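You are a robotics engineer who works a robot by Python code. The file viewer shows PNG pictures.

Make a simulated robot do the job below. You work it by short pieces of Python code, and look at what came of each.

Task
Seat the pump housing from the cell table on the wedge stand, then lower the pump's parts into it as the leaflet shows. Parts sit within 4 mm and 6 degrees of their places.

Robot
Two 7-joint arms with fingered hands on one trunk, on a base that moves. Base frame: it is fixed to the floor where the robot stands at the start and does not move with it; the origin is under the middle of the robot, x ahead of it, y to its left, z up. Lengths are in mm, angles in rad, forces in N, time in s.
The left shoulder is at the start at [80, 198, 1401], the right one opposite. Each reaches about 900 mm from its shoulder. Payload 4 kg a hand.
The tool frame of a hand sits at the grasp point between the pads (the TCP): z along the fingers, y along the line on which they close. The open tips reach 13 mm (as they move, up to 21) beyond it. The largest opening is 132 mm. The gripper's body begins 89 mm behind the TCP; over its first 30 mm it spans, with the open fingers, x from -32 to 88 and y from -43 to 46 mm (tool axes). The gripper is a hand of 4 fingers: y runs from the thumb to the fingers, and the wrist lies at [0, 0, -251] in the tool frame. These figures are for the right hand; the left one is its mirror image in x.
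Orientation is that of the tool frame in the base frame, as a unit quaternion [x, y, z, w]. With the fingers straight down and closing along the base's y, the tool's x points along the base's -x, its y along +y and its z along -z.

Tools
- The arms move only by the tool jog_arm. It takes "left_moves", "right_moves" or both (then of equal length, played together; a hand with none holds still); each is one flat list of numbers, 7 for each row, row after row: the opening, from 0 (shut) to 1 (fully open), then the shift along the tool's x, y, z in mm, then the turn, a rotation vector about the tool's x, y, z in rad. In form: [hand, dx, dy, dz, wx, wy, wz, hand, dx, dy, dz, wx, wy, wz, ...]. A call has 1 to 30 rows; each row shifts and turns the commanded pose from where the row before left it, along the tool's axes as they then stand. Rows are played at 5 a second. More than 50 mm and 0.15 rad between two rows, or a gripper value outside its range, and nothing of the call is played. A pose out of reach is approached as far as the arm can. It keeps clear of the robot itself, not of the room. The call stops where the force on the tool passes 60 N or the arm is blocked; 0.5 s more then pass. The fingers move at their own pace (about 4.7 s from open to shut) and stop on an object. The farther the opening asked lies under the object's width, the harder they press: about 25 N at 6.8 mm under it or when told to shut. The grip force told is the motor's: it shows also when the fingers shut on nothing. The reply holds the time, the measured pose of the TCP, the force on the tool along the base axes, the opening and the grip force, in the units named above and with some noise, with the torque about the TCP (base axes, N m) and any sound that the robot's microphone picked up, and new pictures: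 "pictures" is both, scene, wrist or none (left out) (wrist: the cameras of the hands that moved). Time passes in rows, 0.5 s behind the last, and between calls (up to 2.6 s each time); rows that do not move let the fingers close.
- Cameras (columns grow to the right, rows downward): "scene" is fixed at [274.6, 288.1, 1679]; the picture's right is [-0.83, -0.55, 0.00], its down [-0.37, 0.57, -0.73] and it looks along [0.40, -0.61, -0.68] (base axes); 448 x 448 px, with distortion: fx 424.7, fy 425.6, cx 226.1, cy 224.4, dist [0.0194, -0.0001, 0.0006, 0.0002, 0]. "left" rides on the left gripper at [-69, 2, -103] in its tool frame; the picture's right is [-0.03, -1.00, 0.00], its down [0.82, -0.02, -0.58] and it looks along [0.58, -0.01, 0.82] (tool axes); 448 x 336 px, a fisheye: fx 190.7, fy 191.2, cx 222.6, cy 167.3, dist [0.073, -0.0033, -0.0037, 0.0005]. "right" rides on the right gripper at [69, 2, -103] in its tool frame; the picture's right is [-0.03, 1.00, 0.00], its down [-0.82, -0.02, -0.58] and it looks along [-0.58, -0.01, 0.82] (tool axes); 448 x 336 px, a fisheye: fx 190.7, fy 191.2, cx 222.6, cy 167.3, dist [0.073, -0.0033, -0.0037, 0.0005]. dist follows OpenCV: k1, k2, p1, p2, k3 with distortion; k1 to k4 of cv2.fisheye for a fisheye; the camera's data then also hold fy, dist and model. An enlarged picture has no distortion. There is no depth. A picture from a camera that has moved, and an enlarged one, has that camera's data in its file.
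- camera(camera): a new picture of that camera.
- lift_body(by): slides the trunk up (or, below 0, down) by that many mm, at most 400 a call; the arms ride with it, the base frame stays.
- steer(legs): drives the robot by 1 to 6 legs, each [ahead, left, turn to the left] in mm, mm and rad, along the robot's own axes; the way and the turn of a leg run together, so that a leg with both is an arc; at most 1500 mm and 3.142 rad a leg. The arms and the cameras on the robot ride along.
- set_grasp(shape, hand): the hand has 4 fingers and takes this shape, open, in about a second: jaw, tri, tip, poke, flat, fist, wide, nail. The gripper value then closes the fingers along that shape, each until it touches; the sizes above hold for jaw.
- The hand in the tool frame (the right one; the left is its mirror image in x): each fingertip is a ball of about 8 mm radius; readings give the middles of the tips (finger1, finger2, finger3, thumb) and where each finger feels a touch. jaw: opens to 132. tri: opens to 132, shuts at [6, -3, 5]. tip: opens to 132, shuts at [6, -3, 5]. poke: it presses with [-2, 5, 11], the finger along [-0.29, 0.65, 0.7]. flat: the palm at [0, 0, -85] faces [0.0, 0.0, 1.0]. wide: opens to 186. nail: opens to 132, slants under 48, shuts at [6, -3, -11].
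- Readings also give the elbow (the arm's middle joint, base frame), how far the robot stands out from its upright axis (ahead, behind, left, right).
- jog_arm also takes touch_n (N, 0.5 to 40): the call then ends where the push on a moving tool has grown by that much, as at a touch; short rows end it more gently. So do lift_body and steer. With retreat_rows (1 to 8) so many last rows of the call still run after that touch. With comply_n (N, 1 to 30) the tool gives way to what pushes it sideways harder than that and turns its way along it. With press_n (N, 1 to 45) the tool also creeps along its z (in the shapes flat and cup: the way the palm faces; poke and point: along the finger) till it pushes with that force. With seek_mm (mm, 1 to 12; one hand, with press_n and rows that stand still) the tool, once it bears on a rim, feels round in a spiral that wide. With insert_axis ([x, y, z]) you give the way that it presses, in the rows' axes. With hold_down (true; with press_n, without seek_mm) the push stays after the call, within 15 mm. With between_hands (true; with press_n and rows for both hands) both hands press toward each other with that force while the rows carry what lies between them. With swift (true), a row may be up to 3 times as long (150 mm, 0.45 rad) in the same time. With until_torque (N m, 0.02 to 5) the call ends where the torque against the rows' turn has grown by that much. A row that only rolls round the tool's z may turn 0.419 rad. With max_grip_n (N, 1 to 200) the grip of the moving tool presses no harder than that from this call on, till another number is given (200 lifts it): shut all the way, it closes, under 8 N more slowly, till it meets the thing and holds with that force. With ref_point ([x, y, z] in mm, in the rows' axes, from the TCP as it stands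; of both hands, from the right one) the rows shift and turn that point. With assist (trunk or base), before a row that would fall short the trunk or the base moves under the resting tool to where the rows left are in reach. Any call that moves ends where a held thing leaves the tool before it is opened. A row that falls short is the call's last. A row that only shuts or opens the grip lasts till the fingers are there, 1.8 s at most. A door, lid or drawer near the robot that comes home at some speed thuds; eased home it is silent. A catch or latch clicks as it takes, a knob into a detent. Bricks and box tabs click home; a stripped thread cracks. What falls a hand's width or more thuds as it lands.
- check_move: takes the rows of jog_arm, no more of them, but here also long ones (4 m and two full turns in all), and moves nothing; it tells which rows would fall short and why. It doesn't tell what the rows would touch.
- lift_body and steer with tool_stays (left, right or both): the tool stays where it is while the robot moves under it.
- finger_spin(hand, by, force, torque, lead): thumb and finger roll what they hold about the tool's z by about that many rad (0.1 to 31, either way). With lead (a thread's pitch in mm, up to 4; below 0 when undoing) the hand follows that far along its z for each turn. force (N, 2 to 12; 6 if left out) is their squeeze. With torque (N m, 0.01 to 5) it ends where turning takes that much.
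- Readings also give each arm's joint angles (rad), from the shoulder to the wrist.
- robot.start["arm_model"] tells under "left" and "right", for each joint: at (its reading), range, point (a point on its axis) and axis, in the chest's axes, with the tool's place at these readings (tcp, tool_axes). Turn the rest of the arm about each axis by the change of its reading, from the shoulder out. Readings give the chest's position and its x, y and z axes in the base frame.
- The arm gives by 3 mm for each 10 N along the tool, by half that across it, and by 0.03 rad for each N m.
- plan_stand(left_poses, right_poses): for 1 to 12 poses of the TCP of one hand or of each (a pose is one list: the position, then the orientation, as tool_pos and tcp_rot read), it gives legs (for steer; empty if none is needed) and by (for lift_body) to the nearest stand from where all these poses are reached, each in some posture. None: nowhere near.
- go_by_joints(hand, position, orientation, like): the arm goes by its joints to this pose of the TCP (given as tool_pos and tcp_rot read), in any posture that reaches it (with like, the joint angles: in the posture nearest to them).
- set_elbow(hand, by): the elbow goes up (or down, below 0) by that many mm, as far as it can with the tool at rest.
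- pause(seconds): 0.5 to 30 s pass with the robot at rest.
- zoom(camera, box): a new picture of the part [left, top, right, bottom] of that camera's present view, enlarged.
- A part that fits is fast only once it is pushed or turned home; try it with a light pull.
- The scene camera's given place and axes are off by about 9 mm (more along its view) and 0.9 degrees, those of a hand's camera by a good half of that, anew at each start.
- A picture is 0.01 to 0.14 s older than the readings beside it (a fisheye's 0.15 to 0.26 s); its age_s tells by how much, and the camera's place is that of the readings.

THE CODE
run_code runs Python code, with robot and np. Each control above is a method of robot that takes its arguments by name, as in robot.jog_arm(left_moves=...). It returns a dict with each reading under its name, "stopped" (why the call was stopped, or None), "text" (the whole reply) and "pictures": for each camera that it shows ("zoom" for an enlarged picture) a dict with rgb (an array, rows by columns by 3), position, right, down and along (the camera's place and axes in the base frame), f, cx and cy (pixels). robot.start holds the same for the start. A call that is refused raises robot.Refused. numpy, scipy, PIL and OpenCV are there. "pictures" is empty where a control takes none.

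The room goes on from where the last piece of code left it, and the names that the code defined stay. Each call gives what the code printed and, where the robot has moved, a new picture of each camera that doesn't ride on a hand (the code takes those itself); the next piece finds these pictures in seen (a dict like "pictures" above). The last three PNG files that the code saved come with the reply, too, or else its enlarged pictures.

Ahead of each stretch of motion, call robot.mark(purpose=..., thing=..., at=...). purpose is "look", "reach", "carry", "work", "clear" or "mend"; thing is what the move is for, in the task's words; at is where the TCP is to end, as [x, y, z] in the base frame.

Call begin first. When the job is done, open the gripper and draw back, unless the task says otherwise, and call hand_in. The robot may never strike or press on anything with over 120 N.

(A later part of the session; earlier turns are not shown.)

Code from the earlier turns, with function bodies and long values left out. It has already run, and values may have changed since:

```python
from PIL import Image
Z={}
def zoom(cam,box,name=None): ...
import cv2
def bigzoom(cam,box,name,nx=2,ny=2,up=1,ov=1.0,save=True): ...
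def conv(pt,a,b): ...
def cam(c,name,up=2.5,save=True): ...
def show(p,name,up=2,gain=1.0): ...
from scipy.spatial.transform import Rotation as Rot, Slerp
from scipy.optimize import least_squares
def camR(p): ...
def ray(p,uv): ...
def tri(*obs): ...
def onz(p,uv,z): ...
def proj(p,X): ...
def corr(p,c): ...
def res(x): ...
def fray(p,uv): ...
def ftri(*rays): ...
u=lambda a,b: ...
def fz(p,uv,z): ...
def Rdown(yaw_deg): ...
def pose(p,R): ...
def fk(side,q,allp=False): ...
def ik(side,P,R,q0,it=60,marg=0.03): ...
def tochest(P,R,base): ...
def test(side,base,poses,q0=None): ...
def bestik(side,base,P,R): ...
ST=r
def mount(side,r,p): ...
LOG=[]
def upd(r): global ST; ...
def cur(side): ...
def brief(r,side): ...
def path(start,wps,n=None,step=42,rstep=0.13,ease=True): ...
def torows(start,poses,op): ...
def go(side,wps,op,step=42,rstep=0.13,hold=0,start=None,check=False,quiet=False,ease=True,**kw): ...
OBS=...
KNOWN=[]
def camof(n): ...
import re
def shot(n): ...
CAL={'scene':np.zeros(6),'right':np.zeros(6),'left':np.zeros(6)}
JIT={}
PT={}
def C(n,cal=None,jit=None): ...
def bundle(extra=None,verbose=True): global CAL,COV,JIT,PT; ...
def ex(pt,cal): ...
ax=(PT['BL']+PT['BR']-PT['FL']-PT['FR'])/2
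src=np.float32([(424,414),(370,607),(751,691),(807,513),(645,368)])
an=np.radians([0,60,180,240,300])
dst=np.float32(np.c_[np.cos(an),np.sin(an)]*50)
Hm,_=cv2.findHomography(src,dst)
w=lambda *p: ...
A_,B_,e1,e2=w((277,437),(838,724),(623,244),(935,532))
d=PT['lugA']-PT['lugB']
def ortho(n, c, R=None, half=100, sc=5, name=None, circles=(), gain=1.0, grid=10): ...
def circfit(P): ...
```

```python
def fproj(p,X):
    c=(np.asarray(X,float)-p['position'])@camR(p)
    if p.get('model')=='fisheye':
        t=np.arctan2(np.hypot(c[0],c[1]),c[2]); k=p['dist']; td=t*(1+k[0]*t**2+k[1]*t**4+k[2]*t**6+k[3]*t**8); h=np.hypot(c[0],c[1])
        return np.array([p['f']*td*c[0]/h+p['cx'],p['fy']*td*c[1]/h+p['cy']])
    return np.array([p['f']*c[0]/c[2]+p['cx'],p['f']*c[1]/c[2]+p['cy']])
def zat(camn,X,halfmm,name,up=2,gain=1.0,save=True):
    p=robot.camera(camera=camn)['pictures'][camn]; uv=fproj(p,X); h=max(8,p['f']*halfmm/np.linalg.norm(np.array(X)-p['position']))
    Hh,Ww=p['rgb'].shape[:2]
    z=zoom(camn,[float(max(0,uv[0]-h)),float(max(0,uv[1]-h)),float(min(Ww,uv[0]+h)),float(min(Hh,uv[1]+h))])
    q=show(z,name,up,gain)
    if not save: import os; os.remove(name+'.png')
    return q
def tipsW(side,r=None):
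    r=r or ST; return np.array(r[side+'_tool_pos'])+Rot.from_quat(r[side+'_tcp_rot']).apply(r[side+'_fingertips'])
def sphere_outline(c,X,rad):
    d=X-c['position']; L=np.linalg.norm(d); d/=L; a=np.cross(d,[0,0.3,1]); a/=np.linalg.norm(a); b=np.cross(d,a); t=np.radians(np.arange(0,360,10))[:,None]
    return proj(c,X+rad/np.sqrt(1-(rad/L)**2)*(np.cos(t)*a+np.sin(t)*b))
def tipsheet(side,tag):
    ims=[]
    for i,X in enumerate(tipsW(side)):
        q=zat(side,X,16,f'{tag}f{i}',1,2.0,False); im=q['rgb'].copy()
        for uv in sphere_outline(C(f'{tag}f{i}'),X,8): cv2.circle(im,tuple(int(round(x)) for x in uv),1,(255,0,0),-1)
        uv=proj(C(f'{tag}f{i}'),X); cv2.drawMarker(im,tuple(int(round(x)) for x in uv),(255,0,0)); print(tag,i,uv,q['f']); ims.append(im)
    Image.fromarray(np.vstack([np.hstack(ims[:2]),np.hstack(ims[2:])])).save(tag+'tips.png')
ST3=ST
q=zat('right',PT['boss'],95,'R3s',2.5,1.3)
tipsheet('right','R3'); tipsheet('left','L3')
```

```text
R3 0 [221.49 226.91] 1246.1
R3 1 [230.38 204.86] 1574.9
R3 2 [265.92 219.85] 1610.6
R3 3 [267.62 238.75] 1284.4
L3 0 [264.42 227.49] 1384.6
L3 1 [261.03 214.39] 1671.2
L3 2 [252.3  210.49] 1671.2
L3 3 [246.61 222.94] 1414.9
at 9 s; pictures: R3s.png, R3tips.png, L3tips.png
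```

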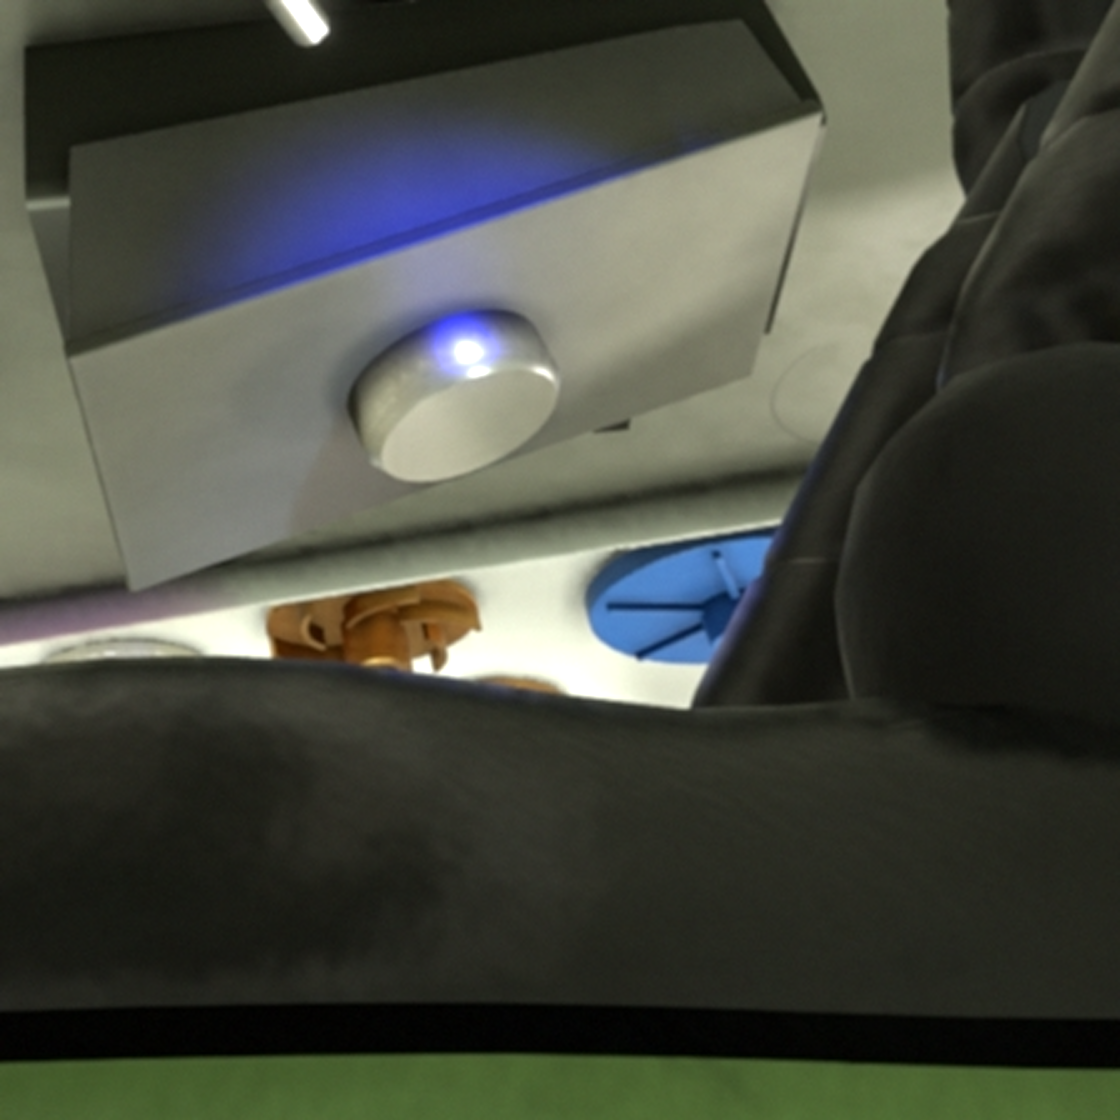

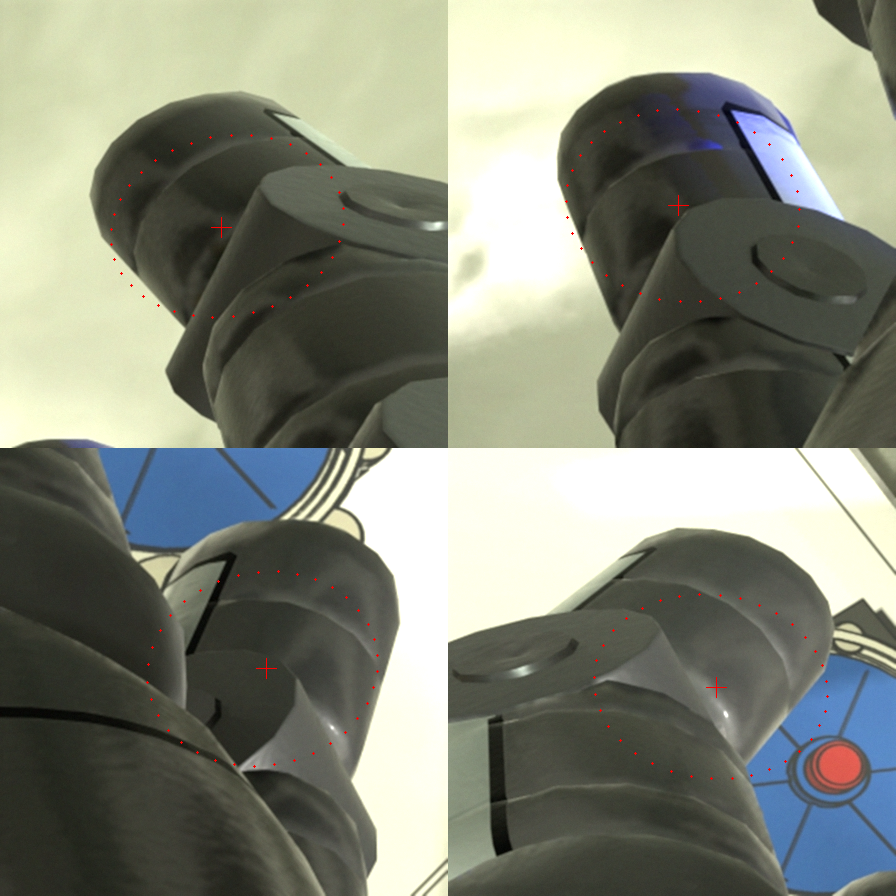

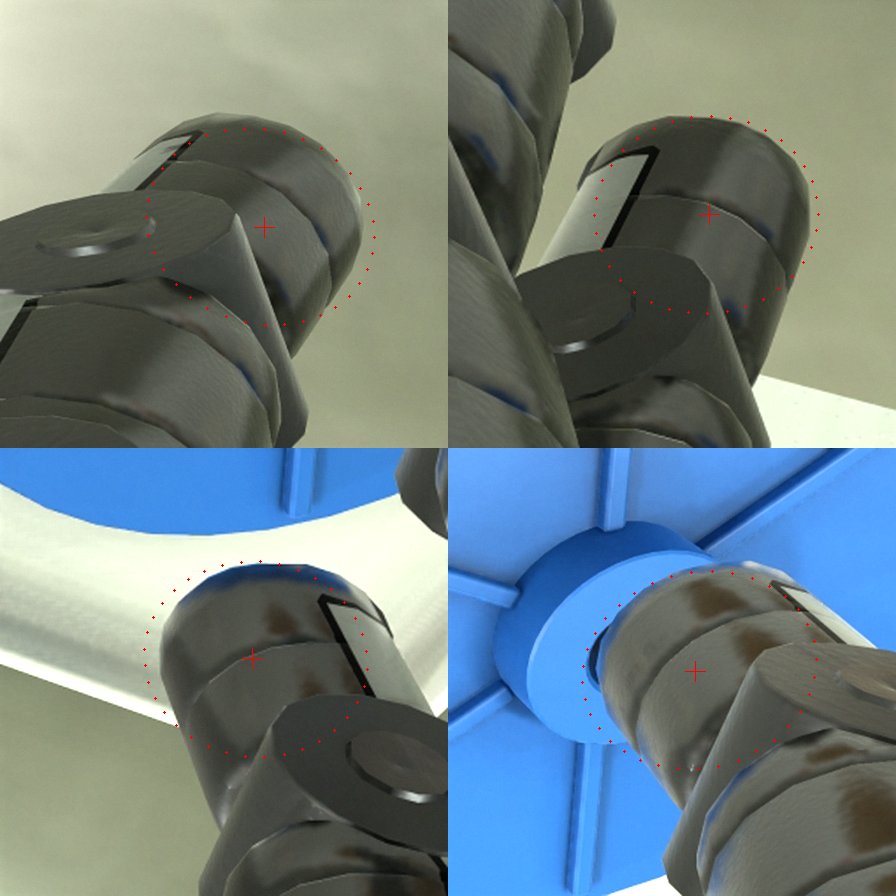

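```python
TR=tipsW('right'); TL=tipsW('left')
for i,uv in enumerate([(207,185),(226,168),(286,170),(270,175)]): KNOWN.append((f'R3f{i}',uv,TR[i],9))
for i,uv in enumerate([(248,215),(249,213),(268,211),(264,215)]): KNOWN.append((f'L3f{i}',uv,TL[i],9))
print(proj(C('S3h'),TR))
for i,uv in enumerate([(933,570),(806,622),(293,260),(413,213)]): KNOWN.append(('S3h',uv,TR[i],5))
T1=tipsW('left',LOG[0]); print(proj(C('S1h'),T1))
KNOWN+= [('S1h',(227,637),T1[0],6),('S1h',(364,772),T1[1],6)]
for n,o in [('FL',('R3s',(751,374))),('FR',('R3s',(821,112))),('BL',('R3s',(132,591))),('BR',('R3s',(68,358))),('boss',('R3s',(468,427))),('lugA',('R3h',(193,220))),('lugB',('R3h',(748,826))),('knob',('R3h',(453,891))),('hex',('R3h',(686,864))),('rib2',('R3s',(607,611))),('rib1',('R3s',(717,556)))]: OBS[n].append(o)
bundle(ex)
def standgeo():
    ax=(PT['BL']+PT['BR']-PT['FL']-PT['FR'])/2; print('len',np.linalg.norm(ax),'yaw',np.degrees(np.arctan2(ax[1],ax[0])),'tilt',np.degrees(np.arcsin(ax[2]/np.linalg.norm(ax))),'centre',(PT['BL']+PT['BR']+PT['FL']+PT['FR'])/4)
standgeo()
zr=PT['lugA'][2]+2
print(circfit([onz(C('R2h'),uv,zr) for uv in [(186,470),(228,308),(360,205),(520,178),(750,240),(948,600),(690,840),(860,762),(310,712),(450,802)]]))
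print(circfit([onz(C('housing'),uv,zr) for uv in [(290,400),(450,235),(620,208),(850,245),(1058,450),(700,638),(900,605),(500,607)]]))
print(circfit([onz(C('R3h'),uv,zr) for uv in [(162,470),(265,200),(420,102),(570,80),(820,155),(977,450),(925,645),(780,786),(580,841),(380,780),(230,672)]]))
for z in (905,910,915): print(z,circfit([onz(C('R3h'),uv,z) for uv in [(460,390),(565,286),(669,390),(565,497),(491,466),(639,466)]]),circfit([onz(C('R2h'),uv,z) for uv in [(542,375),(640,288),(758,405),(660,493),(572,452)]]))
```

```text
[[915.77 576.1 ]
 [789.87 624.13]
 [280.76 264.94]
 [396.78 217.03]]
[[ 237.64  635.51]
 [ 372.13  770.11]
 [1004.9   436.45]
 [ 863.66  317.02]]
cost 26.222490510599975
scene [ 9.93  1.2  -9.41] [-1.1   0.52  0.44] sd [4.17 2.95 2.41] [0.16 0.22 0.15]
right [-4.48  2.9   0.16] [0.15 0.58 0.18] sd [0.9 1.  0.9] [0.15 0.14 0.11]
left [-2.71  0.77  3.3 ] [-0.07  0.01 -0.04] sd [1.07 1.01 0.85] [0.31 0.24 0.18]
L2 [-0.11  0.03  0.04] [-0.    0.   -0.01]
L3 [-0.    0.01  0.04] [ 0.   -0.    0.01]
R0 [-0.79 -0.73  0.74] [ 0.09 -0.05  0.06]
R1 [ 0.04  0.06 -0.07] [ 0.    0.01 -0.01]
R2 [-0.23 -0.55  0.55] [-0.02 -0.07  0.02]
R3 [ 0.23  1.65 -0.78] [ 0.    0.14 -0.02]
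FL [ 610.54 -374.65  949.62] sd [0.59 0.66 0.7 ] [0.3, 0.7, 1.5, 0.8, 1.6]
FR [ 581.56 -472.82  949.5 ] sd [0.51 0.64 0.64] [1.0, 0.8, 4.4, 2.0]
BL [ 760.2  -418.17  985.72] sd [0.61 0.76 0.77] [3.0, 1.4, 1.7, 1.8]
BR [ 731.77 -516.72  985.79] sd [0.51 0.61 0.68] [0.3, 0.5, 0.4]
tBL [ 602.83 -383.6   904.6 ] sd [0.77 0.84 0.95] [1.1, 1.1]
tTL [ 602.92 -383.52  940.91] sd [0.72 0.77 0.85] [0.0, 0.0]
tBR [ 580.55 -462.37  904.2 ] sd [0.81 1.04 1.04] [0.5, 0.5]
boss [ 670.68 -445.46  980.2 ] sd [0.53 0.65 0.68] [1.0, 0.3, 1.8]
lugA [ 680.89 -757.86  985.35] sd [0.65 0.58 0.91] [0.5, 0.1, 0.2]
lugB [ 648.26 -619.17  986.48] sd [0.45 0.54 0.57] [0.3, 0.8, 0.1, 0.7]
knob [ 705.83 -637.9   996.87] sd [0.52 0.57 0.62] [0.9, 1.3, 0.3]
hex [ 662.   -621.91  994.3 ] sd [0.49 0.57 0.58] [0.8, 0.5, 1.6]
impA [ 764.32 -163.99  922.47] sd [1.01 1.06 1.26] [1.7, 0.0, 1.2, 0.2]
impB [754.47 -47.7  922.34] sd [1.06 1.05 1.32] [1.7, 3.1, 0.8]
cover [ 635.75 -131.77  923.28] sd [0.98 1.02 1.28] [0.3, 0.3]
cap [733.11  18.04 918.11] sd [1.3  1.24 1.66] [0.6, 0.9]
washer [624.66  -6.42 910.38] sd [1.01 0.99 1.38] [0.5, 0.2]
rib1 [ 636.46 -181.2   913.59] sd [0.9  0.99 1.19] [0.7, 1.5, 0.3]
rib2 [ 679.53 -156.1   914.13] sd [0.95 1.02 1.23] [0.9, 0.4, 1.0]
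rib3 [ 593.12 -156.91  914.17] sd [0.94 1.01 1.22] [0.7, 0.9]
rib4 [ 591.96 -107.65  914.08] sd [1.01 1.05 1.23] [0.7, 1.3]
len 160.3180069497156 yaw -16.252775918477703 tilt 13.049389442388584 centre [ 671.02 -445.59  967.66]
(array([ 654.01, -690.85]), np.float64(65.68725951633645), np.float64(0.5982858506868041))
(array([ 655.6 , -691.41]), np.float64(64.95519997497897), np.float64(0.5752229345228836))
(array([ 654.17, -691.62]), np.float64(65.27206327477114), np.float64(1.1092590360275276))
905 (array([ 655.11, -690.88]), np.float64(24.869278432229233), np.float64(0.08717032424724892)) (array([ 655.46, -691.21]), np.float64(24.733898949994266), np.float64(0.05230247368859858))
910 (array([ 654.49, -692.32]), np.float64(24.3127602896388), np.float64(0.08521964976066992)) (array([ 653.51, -692.23]), np.float64(24.294833283656878), np.float64(0.05137402239563605))
915 (array([ 653.88, -693.76]), np.float64(23.756242147063183), np.float64(0.08326897527404561)) (array([ 651.55, -693.24]), np.float64(23.855767617326304), np.float64(0.050445571102603164))
at 9 s; pictures: none, as the robot has not moved
```

```python
robot.mark(purpose='reach',thing='pump housing',at=[654.7,-691.3,978])
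r=go('right',[([654.7,-691.3,978],Rdown(66.3))],0.80,step=12,touch_n=8)
if not r['stopped']:
    r=upd(robot.jog_arm(right_moves=[0.55,0,0,0,0,0,0]*2)); brief(r,'right')
p=cam('right','R4',2)
q=bigzoom('scene',[250,116,340,206],'S4h',2,2,up=1.1)
```

```text
t 11.5 stopped None
   right_tool_pos [654.9, -690.5, 979.0]
   right_tcp_rot [-0.548, 0.837, 0.001, -0.001]
   right_contact_force [0.0, 0.2, 0.2]
   right_wrist_torque [0.01, -0.01, 0.01]
   right_gripper_width 149.2
   right_grip_force 0.0
   right_shape wide
   right_fingertips [[18.3, 81.4, 0.4], [-17.6, 82.3, 0.6], [-17.7, -82.3, 0.2], [17.9, -81.6, -0.1]]
   right_joint angles [-0.079, 0.593, 0.513, 0.614, 2.405, 2.129, -0.682]
   right_elbow [360.2, -583.4, 1222.5]
   right joints allow a turn about the tool's z of [3.665, -2.443]
   trunk travel left (down, up) [-814.0, 26.0]
   chest position [134.7, -279.0, 1405.3]
t 12.8 stopped None
   right_tool_pos [654.1, -689.8, 978.9]
   right_tcp_rot [-0.547, 0.837, 0.001, -0.001]
   right_contact_force [-2.0, 2.2, -0.3]
   right_mean force [-1.05, 0.88, 0.13]
   right_wrist_torque [0.0, 0.05, -0.05]
   right_gripper_width 122.4
   right_grip_force 24.9
   right_shape wide
   right_fingertips [[18.8, 65.8, 6.1], [-17.5, 67.0, 6.5], [-17.9, -69.2, 5.4], [18.9, -71.7, 4.1]]
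   right_touch [[21.3, 63.4, 3.8], [-18.2, 62.2, 1.8], [-16.3, -65.7, -0.7], [16.7, -65.0, -5.5]]
   right_joint angles [-0.079, 0.595, 0.51, 0.613, 2.407, 2.129, -0.681]
   right_elbow [360.2, -583.4, 1222.5]
   right joints allow a turn about the tool's z of [3.665, -2.443]
   trunk travel left (down, up) [-814.0, 26.0]
   chest position [134.1, -277.7, 1404.3]
at 13 s; pictures: scene, R4.png, S4h.png
```

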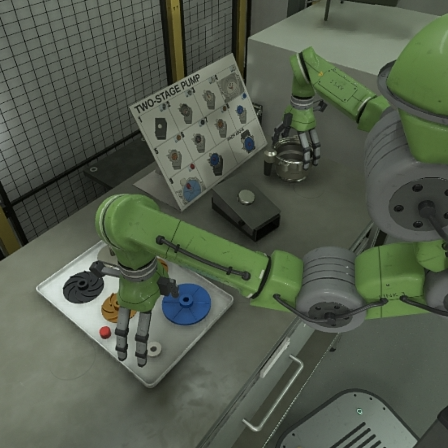

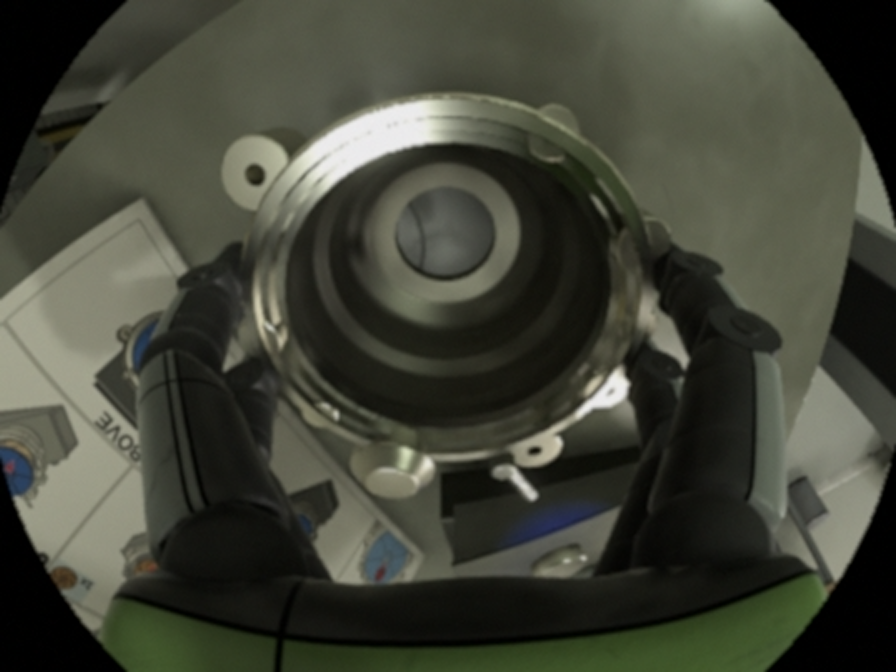

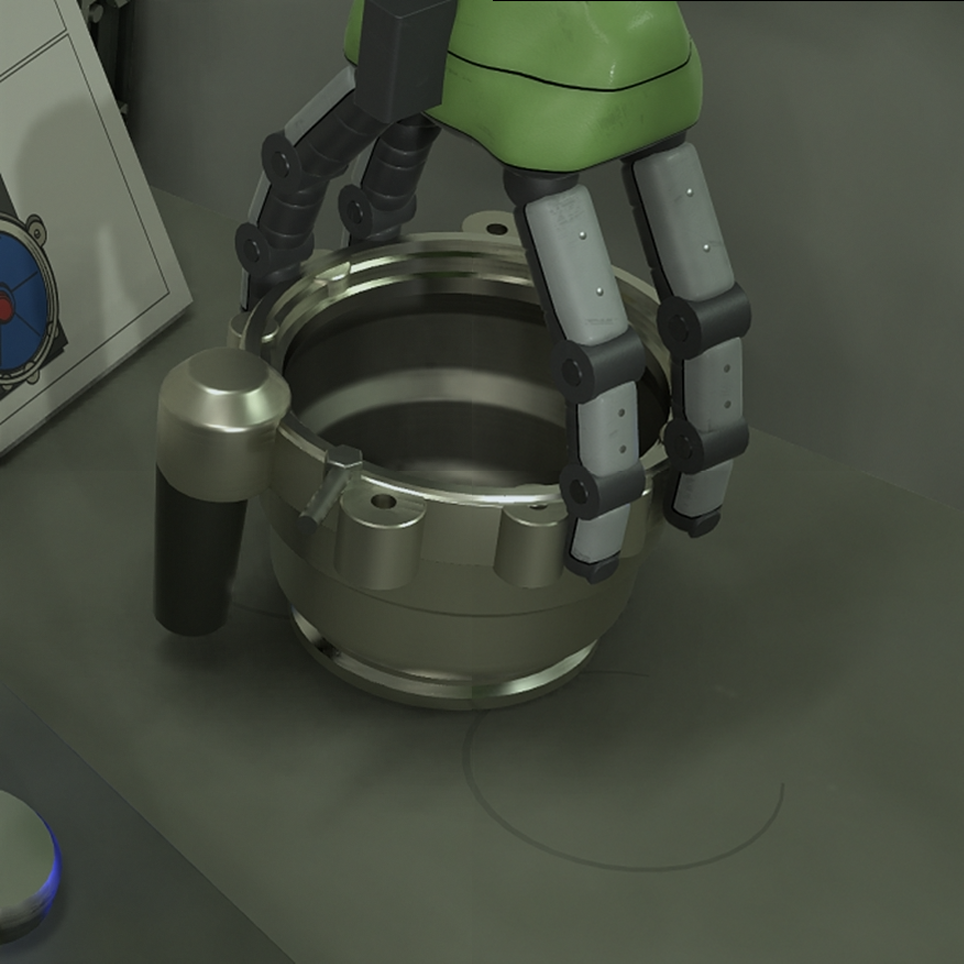

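```python
ST4=ST
q=bigzoom('right',[108,40,328,260],'R4h',2,2,up=1.3)
def standframe():
    ax=(PT['BL']+PT['BR']-PT['FL']-PT['FR'])/2; yaw=np.arctan2(ax[1],ax[0]); til=np.arcsin(ax[2]/np.linalg.norm(ax))
    RS=Rot.from_euler('z',yaw)*Rot.from_euler('y',-til); n=RS.apply([0,0,1]); c=(PT['BL']+PT['BR']+PT['FL']+PT['FR'])/4
    return RS,n,PT['boss']-n*((PT['boss']-c)@n),np.degrees(yaw)
RS,N,O,YS=standframe(); print(N,O,YS)
def Rin(yaw_rel): return RS*Rdown(yaw_rel)
# housing B->A is at -76.8 with hand yaw 66.3; wanted at -90+13.9 in the stand's frame
yh=66.3+(-76.1+76.8); print(yh)
W=[([654.5,-688,1030],Rdown(66.3)),([652,-620,1088],Slerp([0,1],Rot.concatenate([Rdown(66.3),Rin(yh)]))(0.35)),([648,-500,1094],Slerp([0,1],Rot.concatenate([Rdown(66.3),Rin(yh)]))(0.85)),(O+N*(79+36),Rin(yh))]
go('right',W,0.55,step=25,check=True)
robot.mark(purpose='carry',thing='pump housing',at=list(map(float,O+N*79)))
r=go('right',W[:1],0.55,step=12,hold=2)
q=bigzoom('right',[108,40,328,260],'R5h',2,2,up=1.3)
```

```text
[-0.22  0.06  0.97] [ 673.35 -446.24  968.22] -16.252775918477703
67.0
14 every row is in reach
right fingertips at the last pose, as now bent (base frame): [[588.0, -414.0, 1058.0], [610.0, -385.0, 1061.0], [712.0, -470.0, 1091.0], [690.0, -500.0, 1088.0]]
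t 14.5 stopped None
   right_tool_pos [654.5, -689.3, 1027.3]
   right_tcp_rot [-0.548, 0.836, 0.002, -0.003]
   right_contact_force [0.2, 0.6, -15.7]
   right_mean force [-0.31, 0.11, -15.25]
   right_wrist_torque [-0.03, 0.15, 0.0]
   right_gripper_width 121.2
   right_grip_force 25.3
   right_shape wide
   right_fingertips [[18.8, 65.8, 6.1], [-17.9, 64.3, 6.8], [-18.2, -67.5, 6.2], [19.8, -71.8, 5.2]]
   right_touch [[18.9, 62.0, 4.2], [-19.0, 60.5, 6.9], [-16.6, -62.3, 4.9], [18.2, -65.9, 0.6]]
   right_joint angles [-0.084, 0.578, 0.651, 0.595, 2.297, 2.302, -0.785]
   right_elbow [368.0, -583.5, 1241.4]
   right joints allow a turn about the tool's z of [3.84, -2.269]
   trunk travel left (down, up) [-814.0, 26.0]
   chest position [136.5, -279.2, 1404.6]
at 15 s; pictures: scene, R4h.png, R5h.png
```

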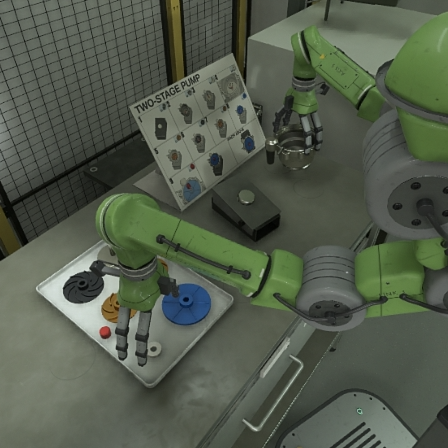

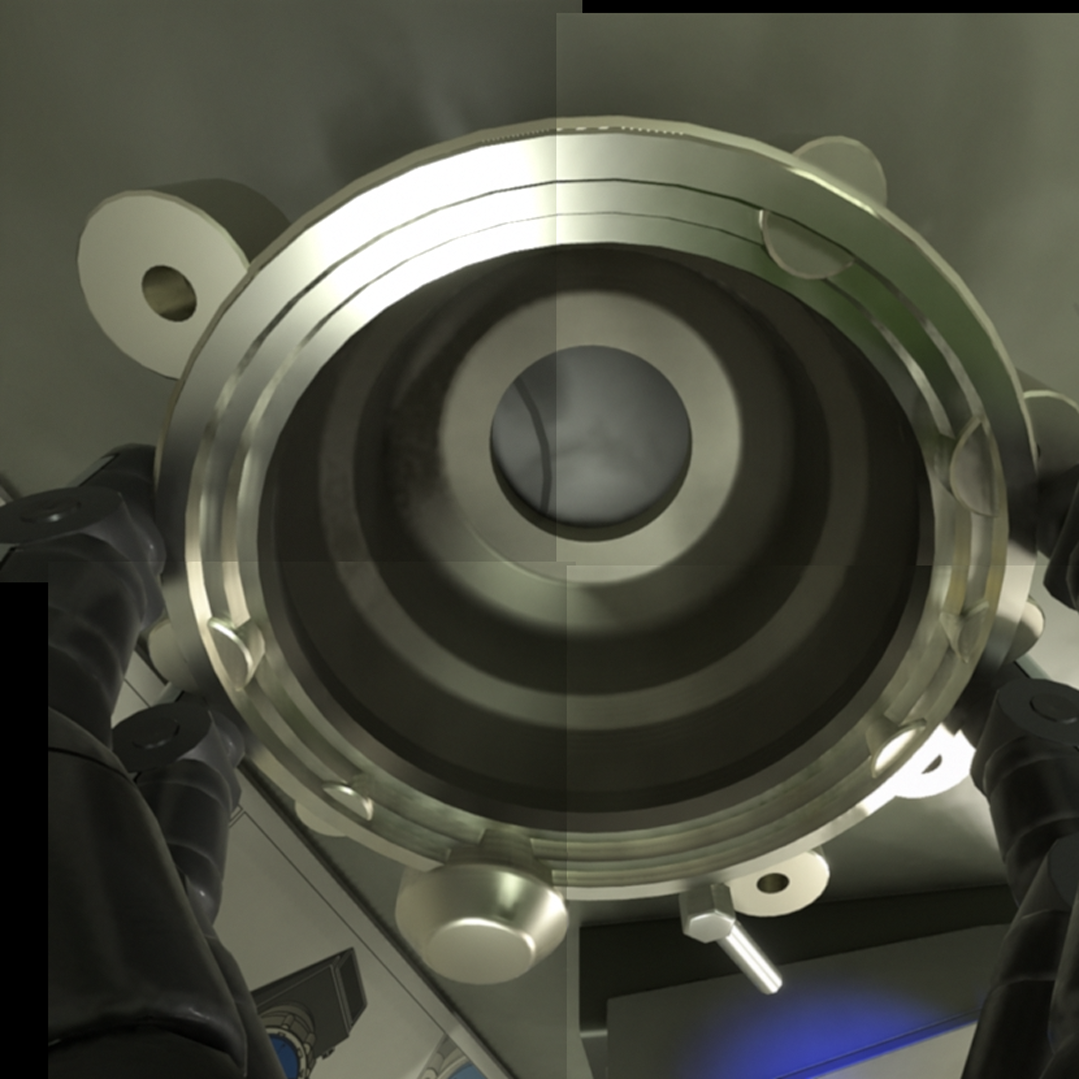

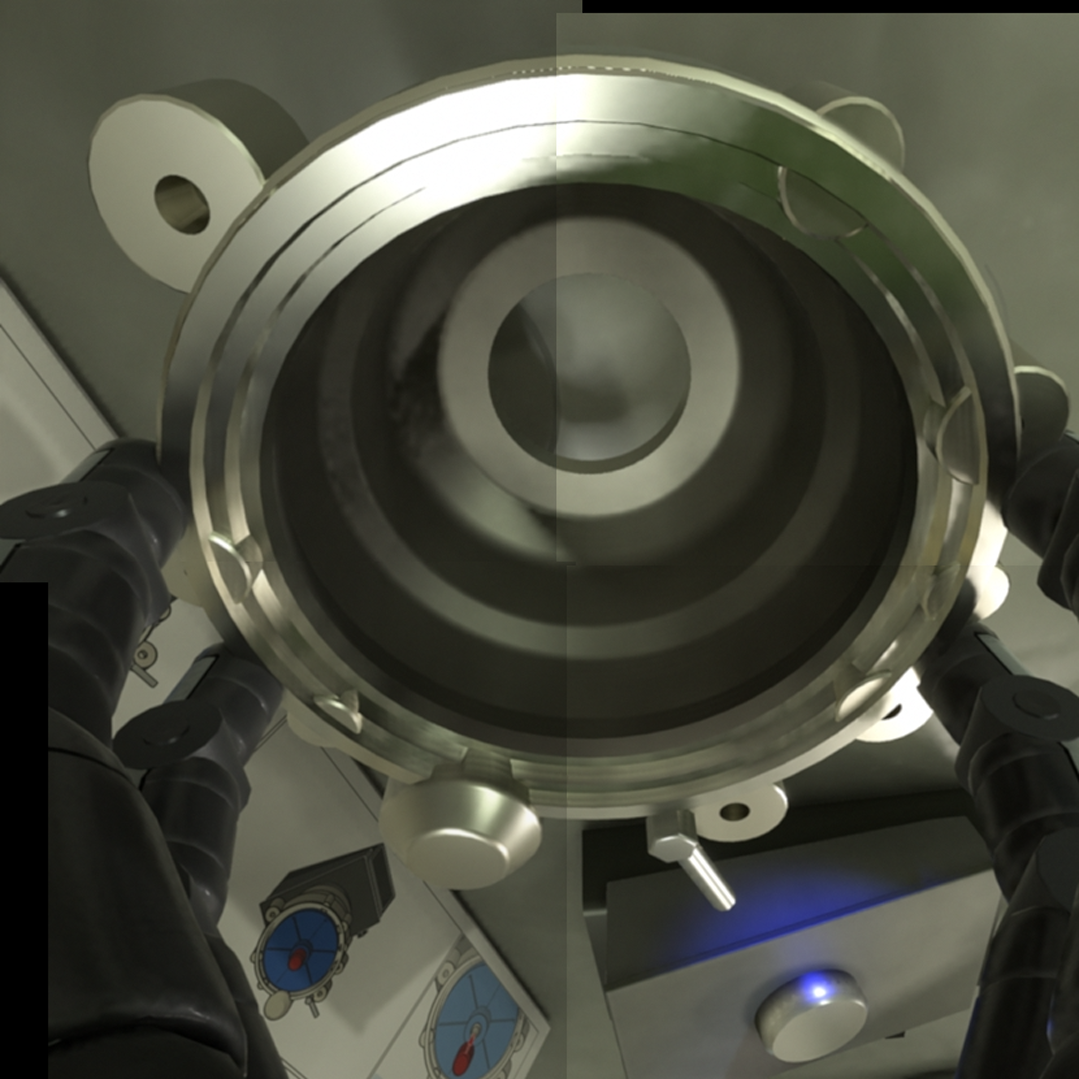

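```python
HC=np.array([654.7,-691.3,900.0])
HP={n:PT[n]-HC for n in('lugA','lugB','knob','hex')}; HP['lugA'][2]=HP['lugB'][2]=86.2
def hpose(obs,circs,x0):
    def res(x):
        R=Rot.from_rotvec(x[3:]); r=[]
        for n,i,uv in obs: r+=list(proj(C(i),x[:3]+R.apply(HP[n]))-uv)
        for (z,rad),i,uvs in circs:
            c=C(i)
            for uv in uvs:
                o,d=ray(c,uv); o=R.inv().apply(o-x[:3]); d=R.inv().apply(d); t=(z-o[2])/d[2]; r.append((np.linalg.norm((o+d*t)[:2])-rad)*c['f']/t)
        return r
    s=least_squares(res,np.r_[x0,0,0,0],x_scale='jac'); return s.x[:3],Rot.from_rotvec(s.x[3:]),np.sqrt(2*s.cost/len(s.fun))
def intool(side,r,P,R):
    Rt=Rot.from_quat(r[side+'_tcp_rot']); return Rt.inv().apply(P-r[side+'_tool_pos']),Rt.inv()*R
P4,R4,e=hpose([('lugA','R4h',(169,293)),('lugB','R4h',(773,882)),('knob','R4h',(480,950)),('hex','R4h',(710,927))],[((6,24.7),'R4h',[(490,440),(591,345),(692,440),(591,542)])],HC); print(P4,R4.as_rotvec()*57.3,e)
P5,R5,e=hpose([('lugA','R5h',(182,204)),('lugB','R5h',(734,811)),('knob','R5h',(459,858)),('hex','R5h',(673,848))],[((6,24.7),'R5h',[(488,372),(590,273),(691,372),(590,474)])],HC); print(P5,R5.as_rotvec()*57.3,e)
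print('tips in housing frame',R4.inv().apply(tipsW('right',ST4)-P4),R5.inv().apply(tipsW('right')-P5))
q=bigzoom('right',[108,40,328,260],'R5h2',2,2,up=1.3)
q=bigzoom('scene',[250,96,340,186],'S5h',2,2,up=1.1)
```

```text
[ 656.32 -691.74  899.91] [ 0.55 -0.08  0.45] 0.9568641125085633
[ 650.73 -703.31  939.86] [-4.68  3.19 -3.41] 1.1275267590006224
tips in housing frame [[-69.86  12.38  73.07]
 [-56.12  46.    72.31]
 [ 68.35  -9.28  73.38]
 [ 55.61 -43.87  75.05]] [[-69.66  12.43  79.55]
 [-55.7   46.3   82.31]
 [ 68.12   1.2   84.87]
 [ 59.14 -35.91  82.37]]
at 15 s; pictures: R5h2.png, S5h.png
```

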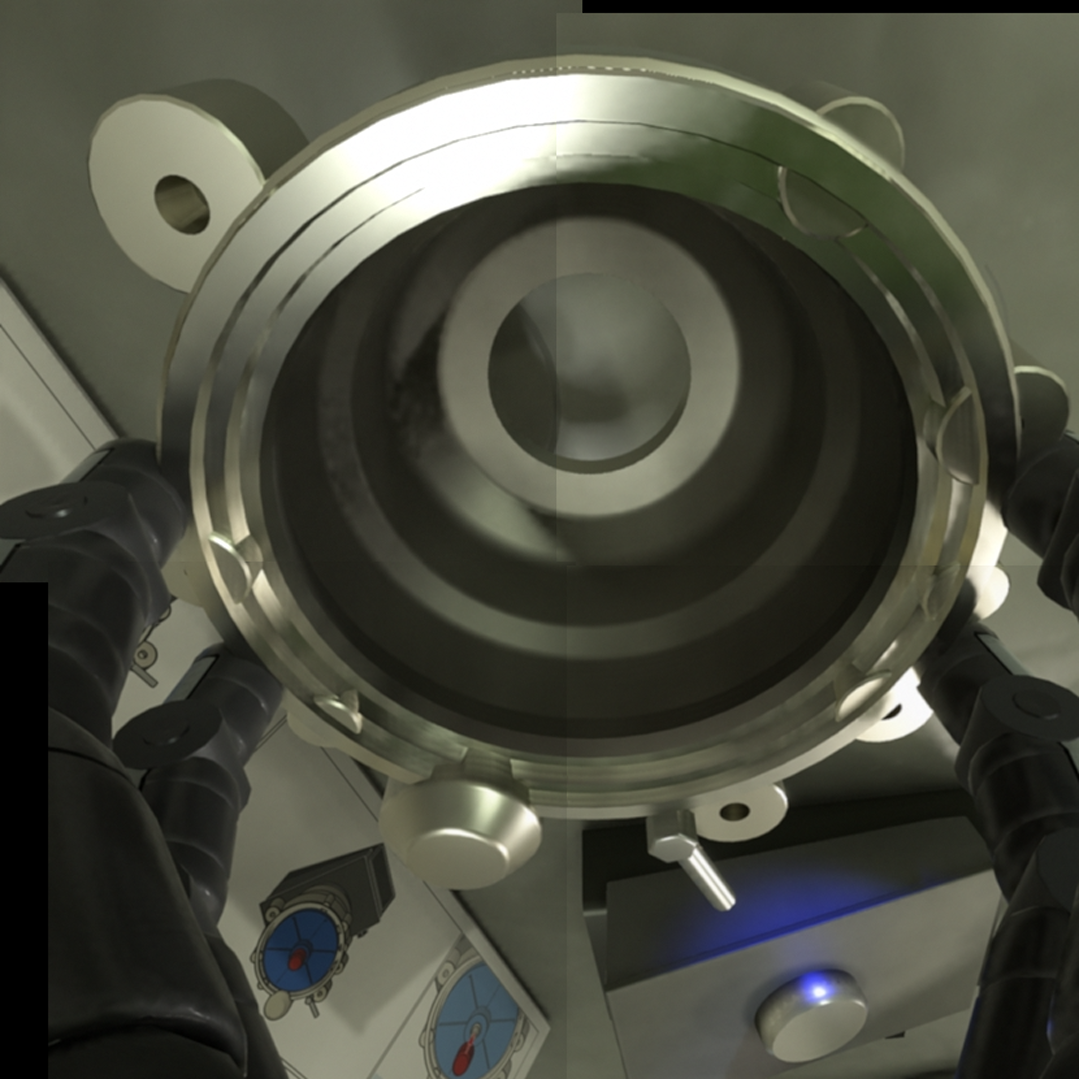

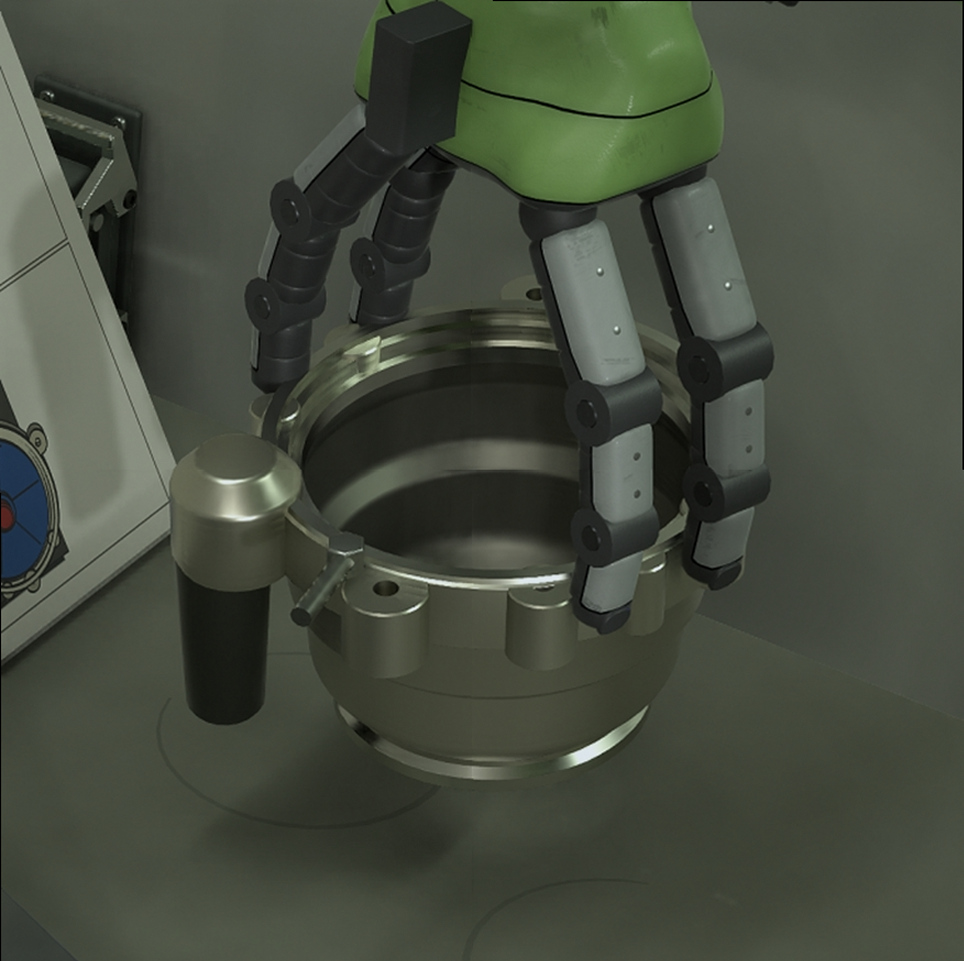

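```python
pt_,Rt_=intool('right',ST,P5,R5)
Rh=Rot.from_euler('z',-2.5,degrees=True); Rtool=Rh*Rt_.inv(); Ptool=np.array([655.5,-693,900.0])-Rtool.apply(pt_)
print(Ptool,(Rtool*cur('right')[1].inv()).as_rotvec()*57.3)
robot.mark(purpose='mend',thing='pump housing',at=list(map(float,Ptool)))
r=go('right',[(Ptool+[0,0,8],Rtool),(Ptool-[0,0,3.5],Rtool)],0.55,step=5,rstep=0.02,hold=2)
q=bigzoom('right',[108,40,328,260],'R6h',2,2,up=1.3)
```

```text
[ 654.05 -686.05  988.35] [ 4.61 -3.29  0.91]
t 17.0 stopped None
   right_tool_pos [654.5, -687.2, 989.7]
   right_tcp_rot [-0.555, 0.83, 0.017, 0.048]
   right_contact_force [0.5, -1.3, -7.1]
   right_mean force [0.7, -1.41, -8.35]
   right_wrist_torque [0.02, 0.26, 0.01]
   right_gripper_width 121.2
   right_grip_force 24.7
   right_shape wide
   right_fingertips [[18.8, 65.8, 6.1], [-17.9, 64.3, 6.8], [-18.2, -67.5, 6.2], [19.8, -71.8, 5.2]]
   right_touch [[18.6, 61.6, 4.4], [-18.9, 59.8, 6.7], [-17.0, -62.9, 6.1], [19.4, -66.5, -0.4]]
   right_joint angles [-0.042, 0.541, 0.56, 0.668, 2.485, 2.168, -0.74]
   right_elbow [355.2, -588.4, 1216.1]
   right joints allow a turn about the tool's z of [3.84, -2.443]
   trunk travel left (down, up) [-814.0, 26.0]
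   chest position [136.7, -279.4, 1405.1]
at 17 s; pictures: scene, R6h.png
```

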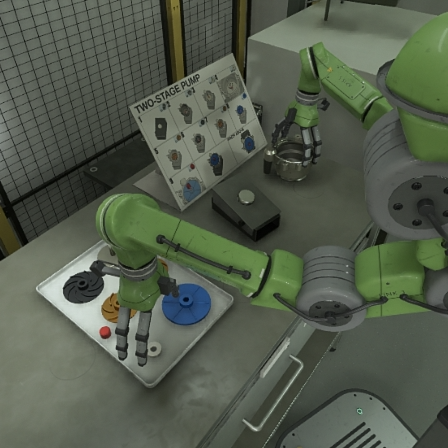

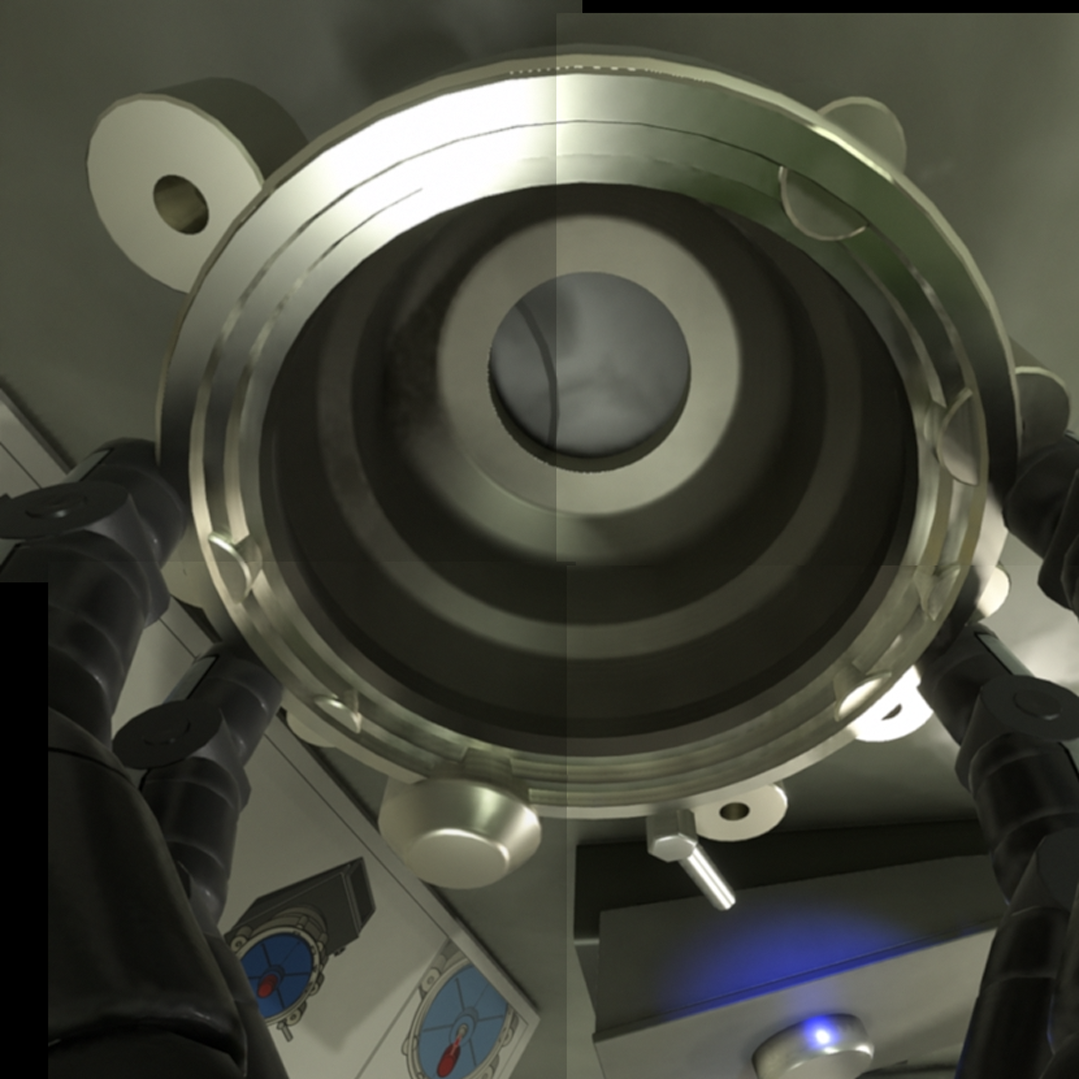

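```python
P6,R6,e=hpose([('lugA','R6h',(181,204)),('lugB','R6h',(734,811)),('knob','R6h',(459,858)),('hex','R6h',(673,848))],[((6,24.7),'R6h',[(488,371),(590,271),(691,371),(590,473)])],HC); print(P6,R6.as_rotvec()*57.3,e)
y6=R6.as_rotvec()[2]*57.3
G=np.array([P6[0]+0.3,P6[1]+5,976.0])
robot.mark(purpose='mend',thing='pump housing',at=list(map(float,G)))
st=cur('right'); a=(st[0]-[0,0,2.5],st[1])
rows=torows(st,[a,a,a,a],[0.55,0.78,0.78,0.78])+torows(st,path(st,[(G,Rdown(69+y6))],3),0.78)
r=upd(robot.jog_arm(right_moves=rows)); brief(r,'right')
r=upd(robot.jog_arm(right_moves=[0,0,0,0,0,0,0]*3,max_grip_n=60)); brief(r,'right')
q=bigzoom('right',[108,40,328,260],'R7h',2,2,up=1.3)
q=bigzoom('scene',[250,116,340,206],'S7h',2,2,up=1.1)
```

```text
[ 655.88 -694.45  898.49] [-0.19 -0.35 -2.63] 1.1298369856358075
t 20.1 stopped None
   right_tool_pos [655.6, -688.1, 970.0]
   right_tcp_rot [-0.543, 0.839, -0.002, 0.001]
   right_contact_force [1.1, -0.1, -0.8]
   right_wrist_torque [-0.03, 0.01, 0.01]
   right_gripper_width 143.7
   right_grip_force 0.0
   right_shape wide
   right_fingertips [[17.5, 81.4, 1.7], [-18.2, 80.4, 2.5], [-18.3, -80.1, 1.7], [18.0, -81.6, 1.6]]
   right_joint angles [-0.084, 0.6, 0.482, 0.621, 2.424, 2.098, -0.649]
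   right_elbow [365.0, -583.2, 1219.6]
   right joints allow a turn about the tool's z of [3.665, -2.443]
   trunk travel left (down, up) [-814.0, 26.0]
   chest position [136.5, -278.8, 1404.5]
t 21.6 stopped None
   right_tool_pos [658.0, -688.2, 973.0]
   right_tcp_rot [-0.546, 0.838, -0.002, 0.001]
   right_contact_force [1.4, -2.5, 2.5]
   right_mean force [0.68, -0.62, 0.83]
   right_wrist_torque [0.11, 0.0, 0.15]
   right_gripper_width 126.5
   right_grip_force 24.5
   right_shape wide
   right_fingertips [[18.0, 67.6, 6.1], [-17.4, 66.9, 6.4], [-18.5, -67.1, 6.7], [19.3, -70.9, 5.1]]
   right_touch [[17.4, 62.3, -16.5], [-20.0, 61.7, -13.7], [-16.9, -62.9, -15.3], [17.4, -64.7, -14.3]]
   right_joint angles [-0.084, 0.6, 0.485, 0.621, 2.426, 2.1, -0.654]
   right_elbow [367.7, -580.7, 1222.0]
   right joints allow a turn about the tool's z of [3.665, -2.443]
   trunk travel left (down, up) [-814.0, 26.0]
   chest position [136.3, -279.0, 1404.5]
at 22 s; pictures: scene, R7h.png, S7h.png
```

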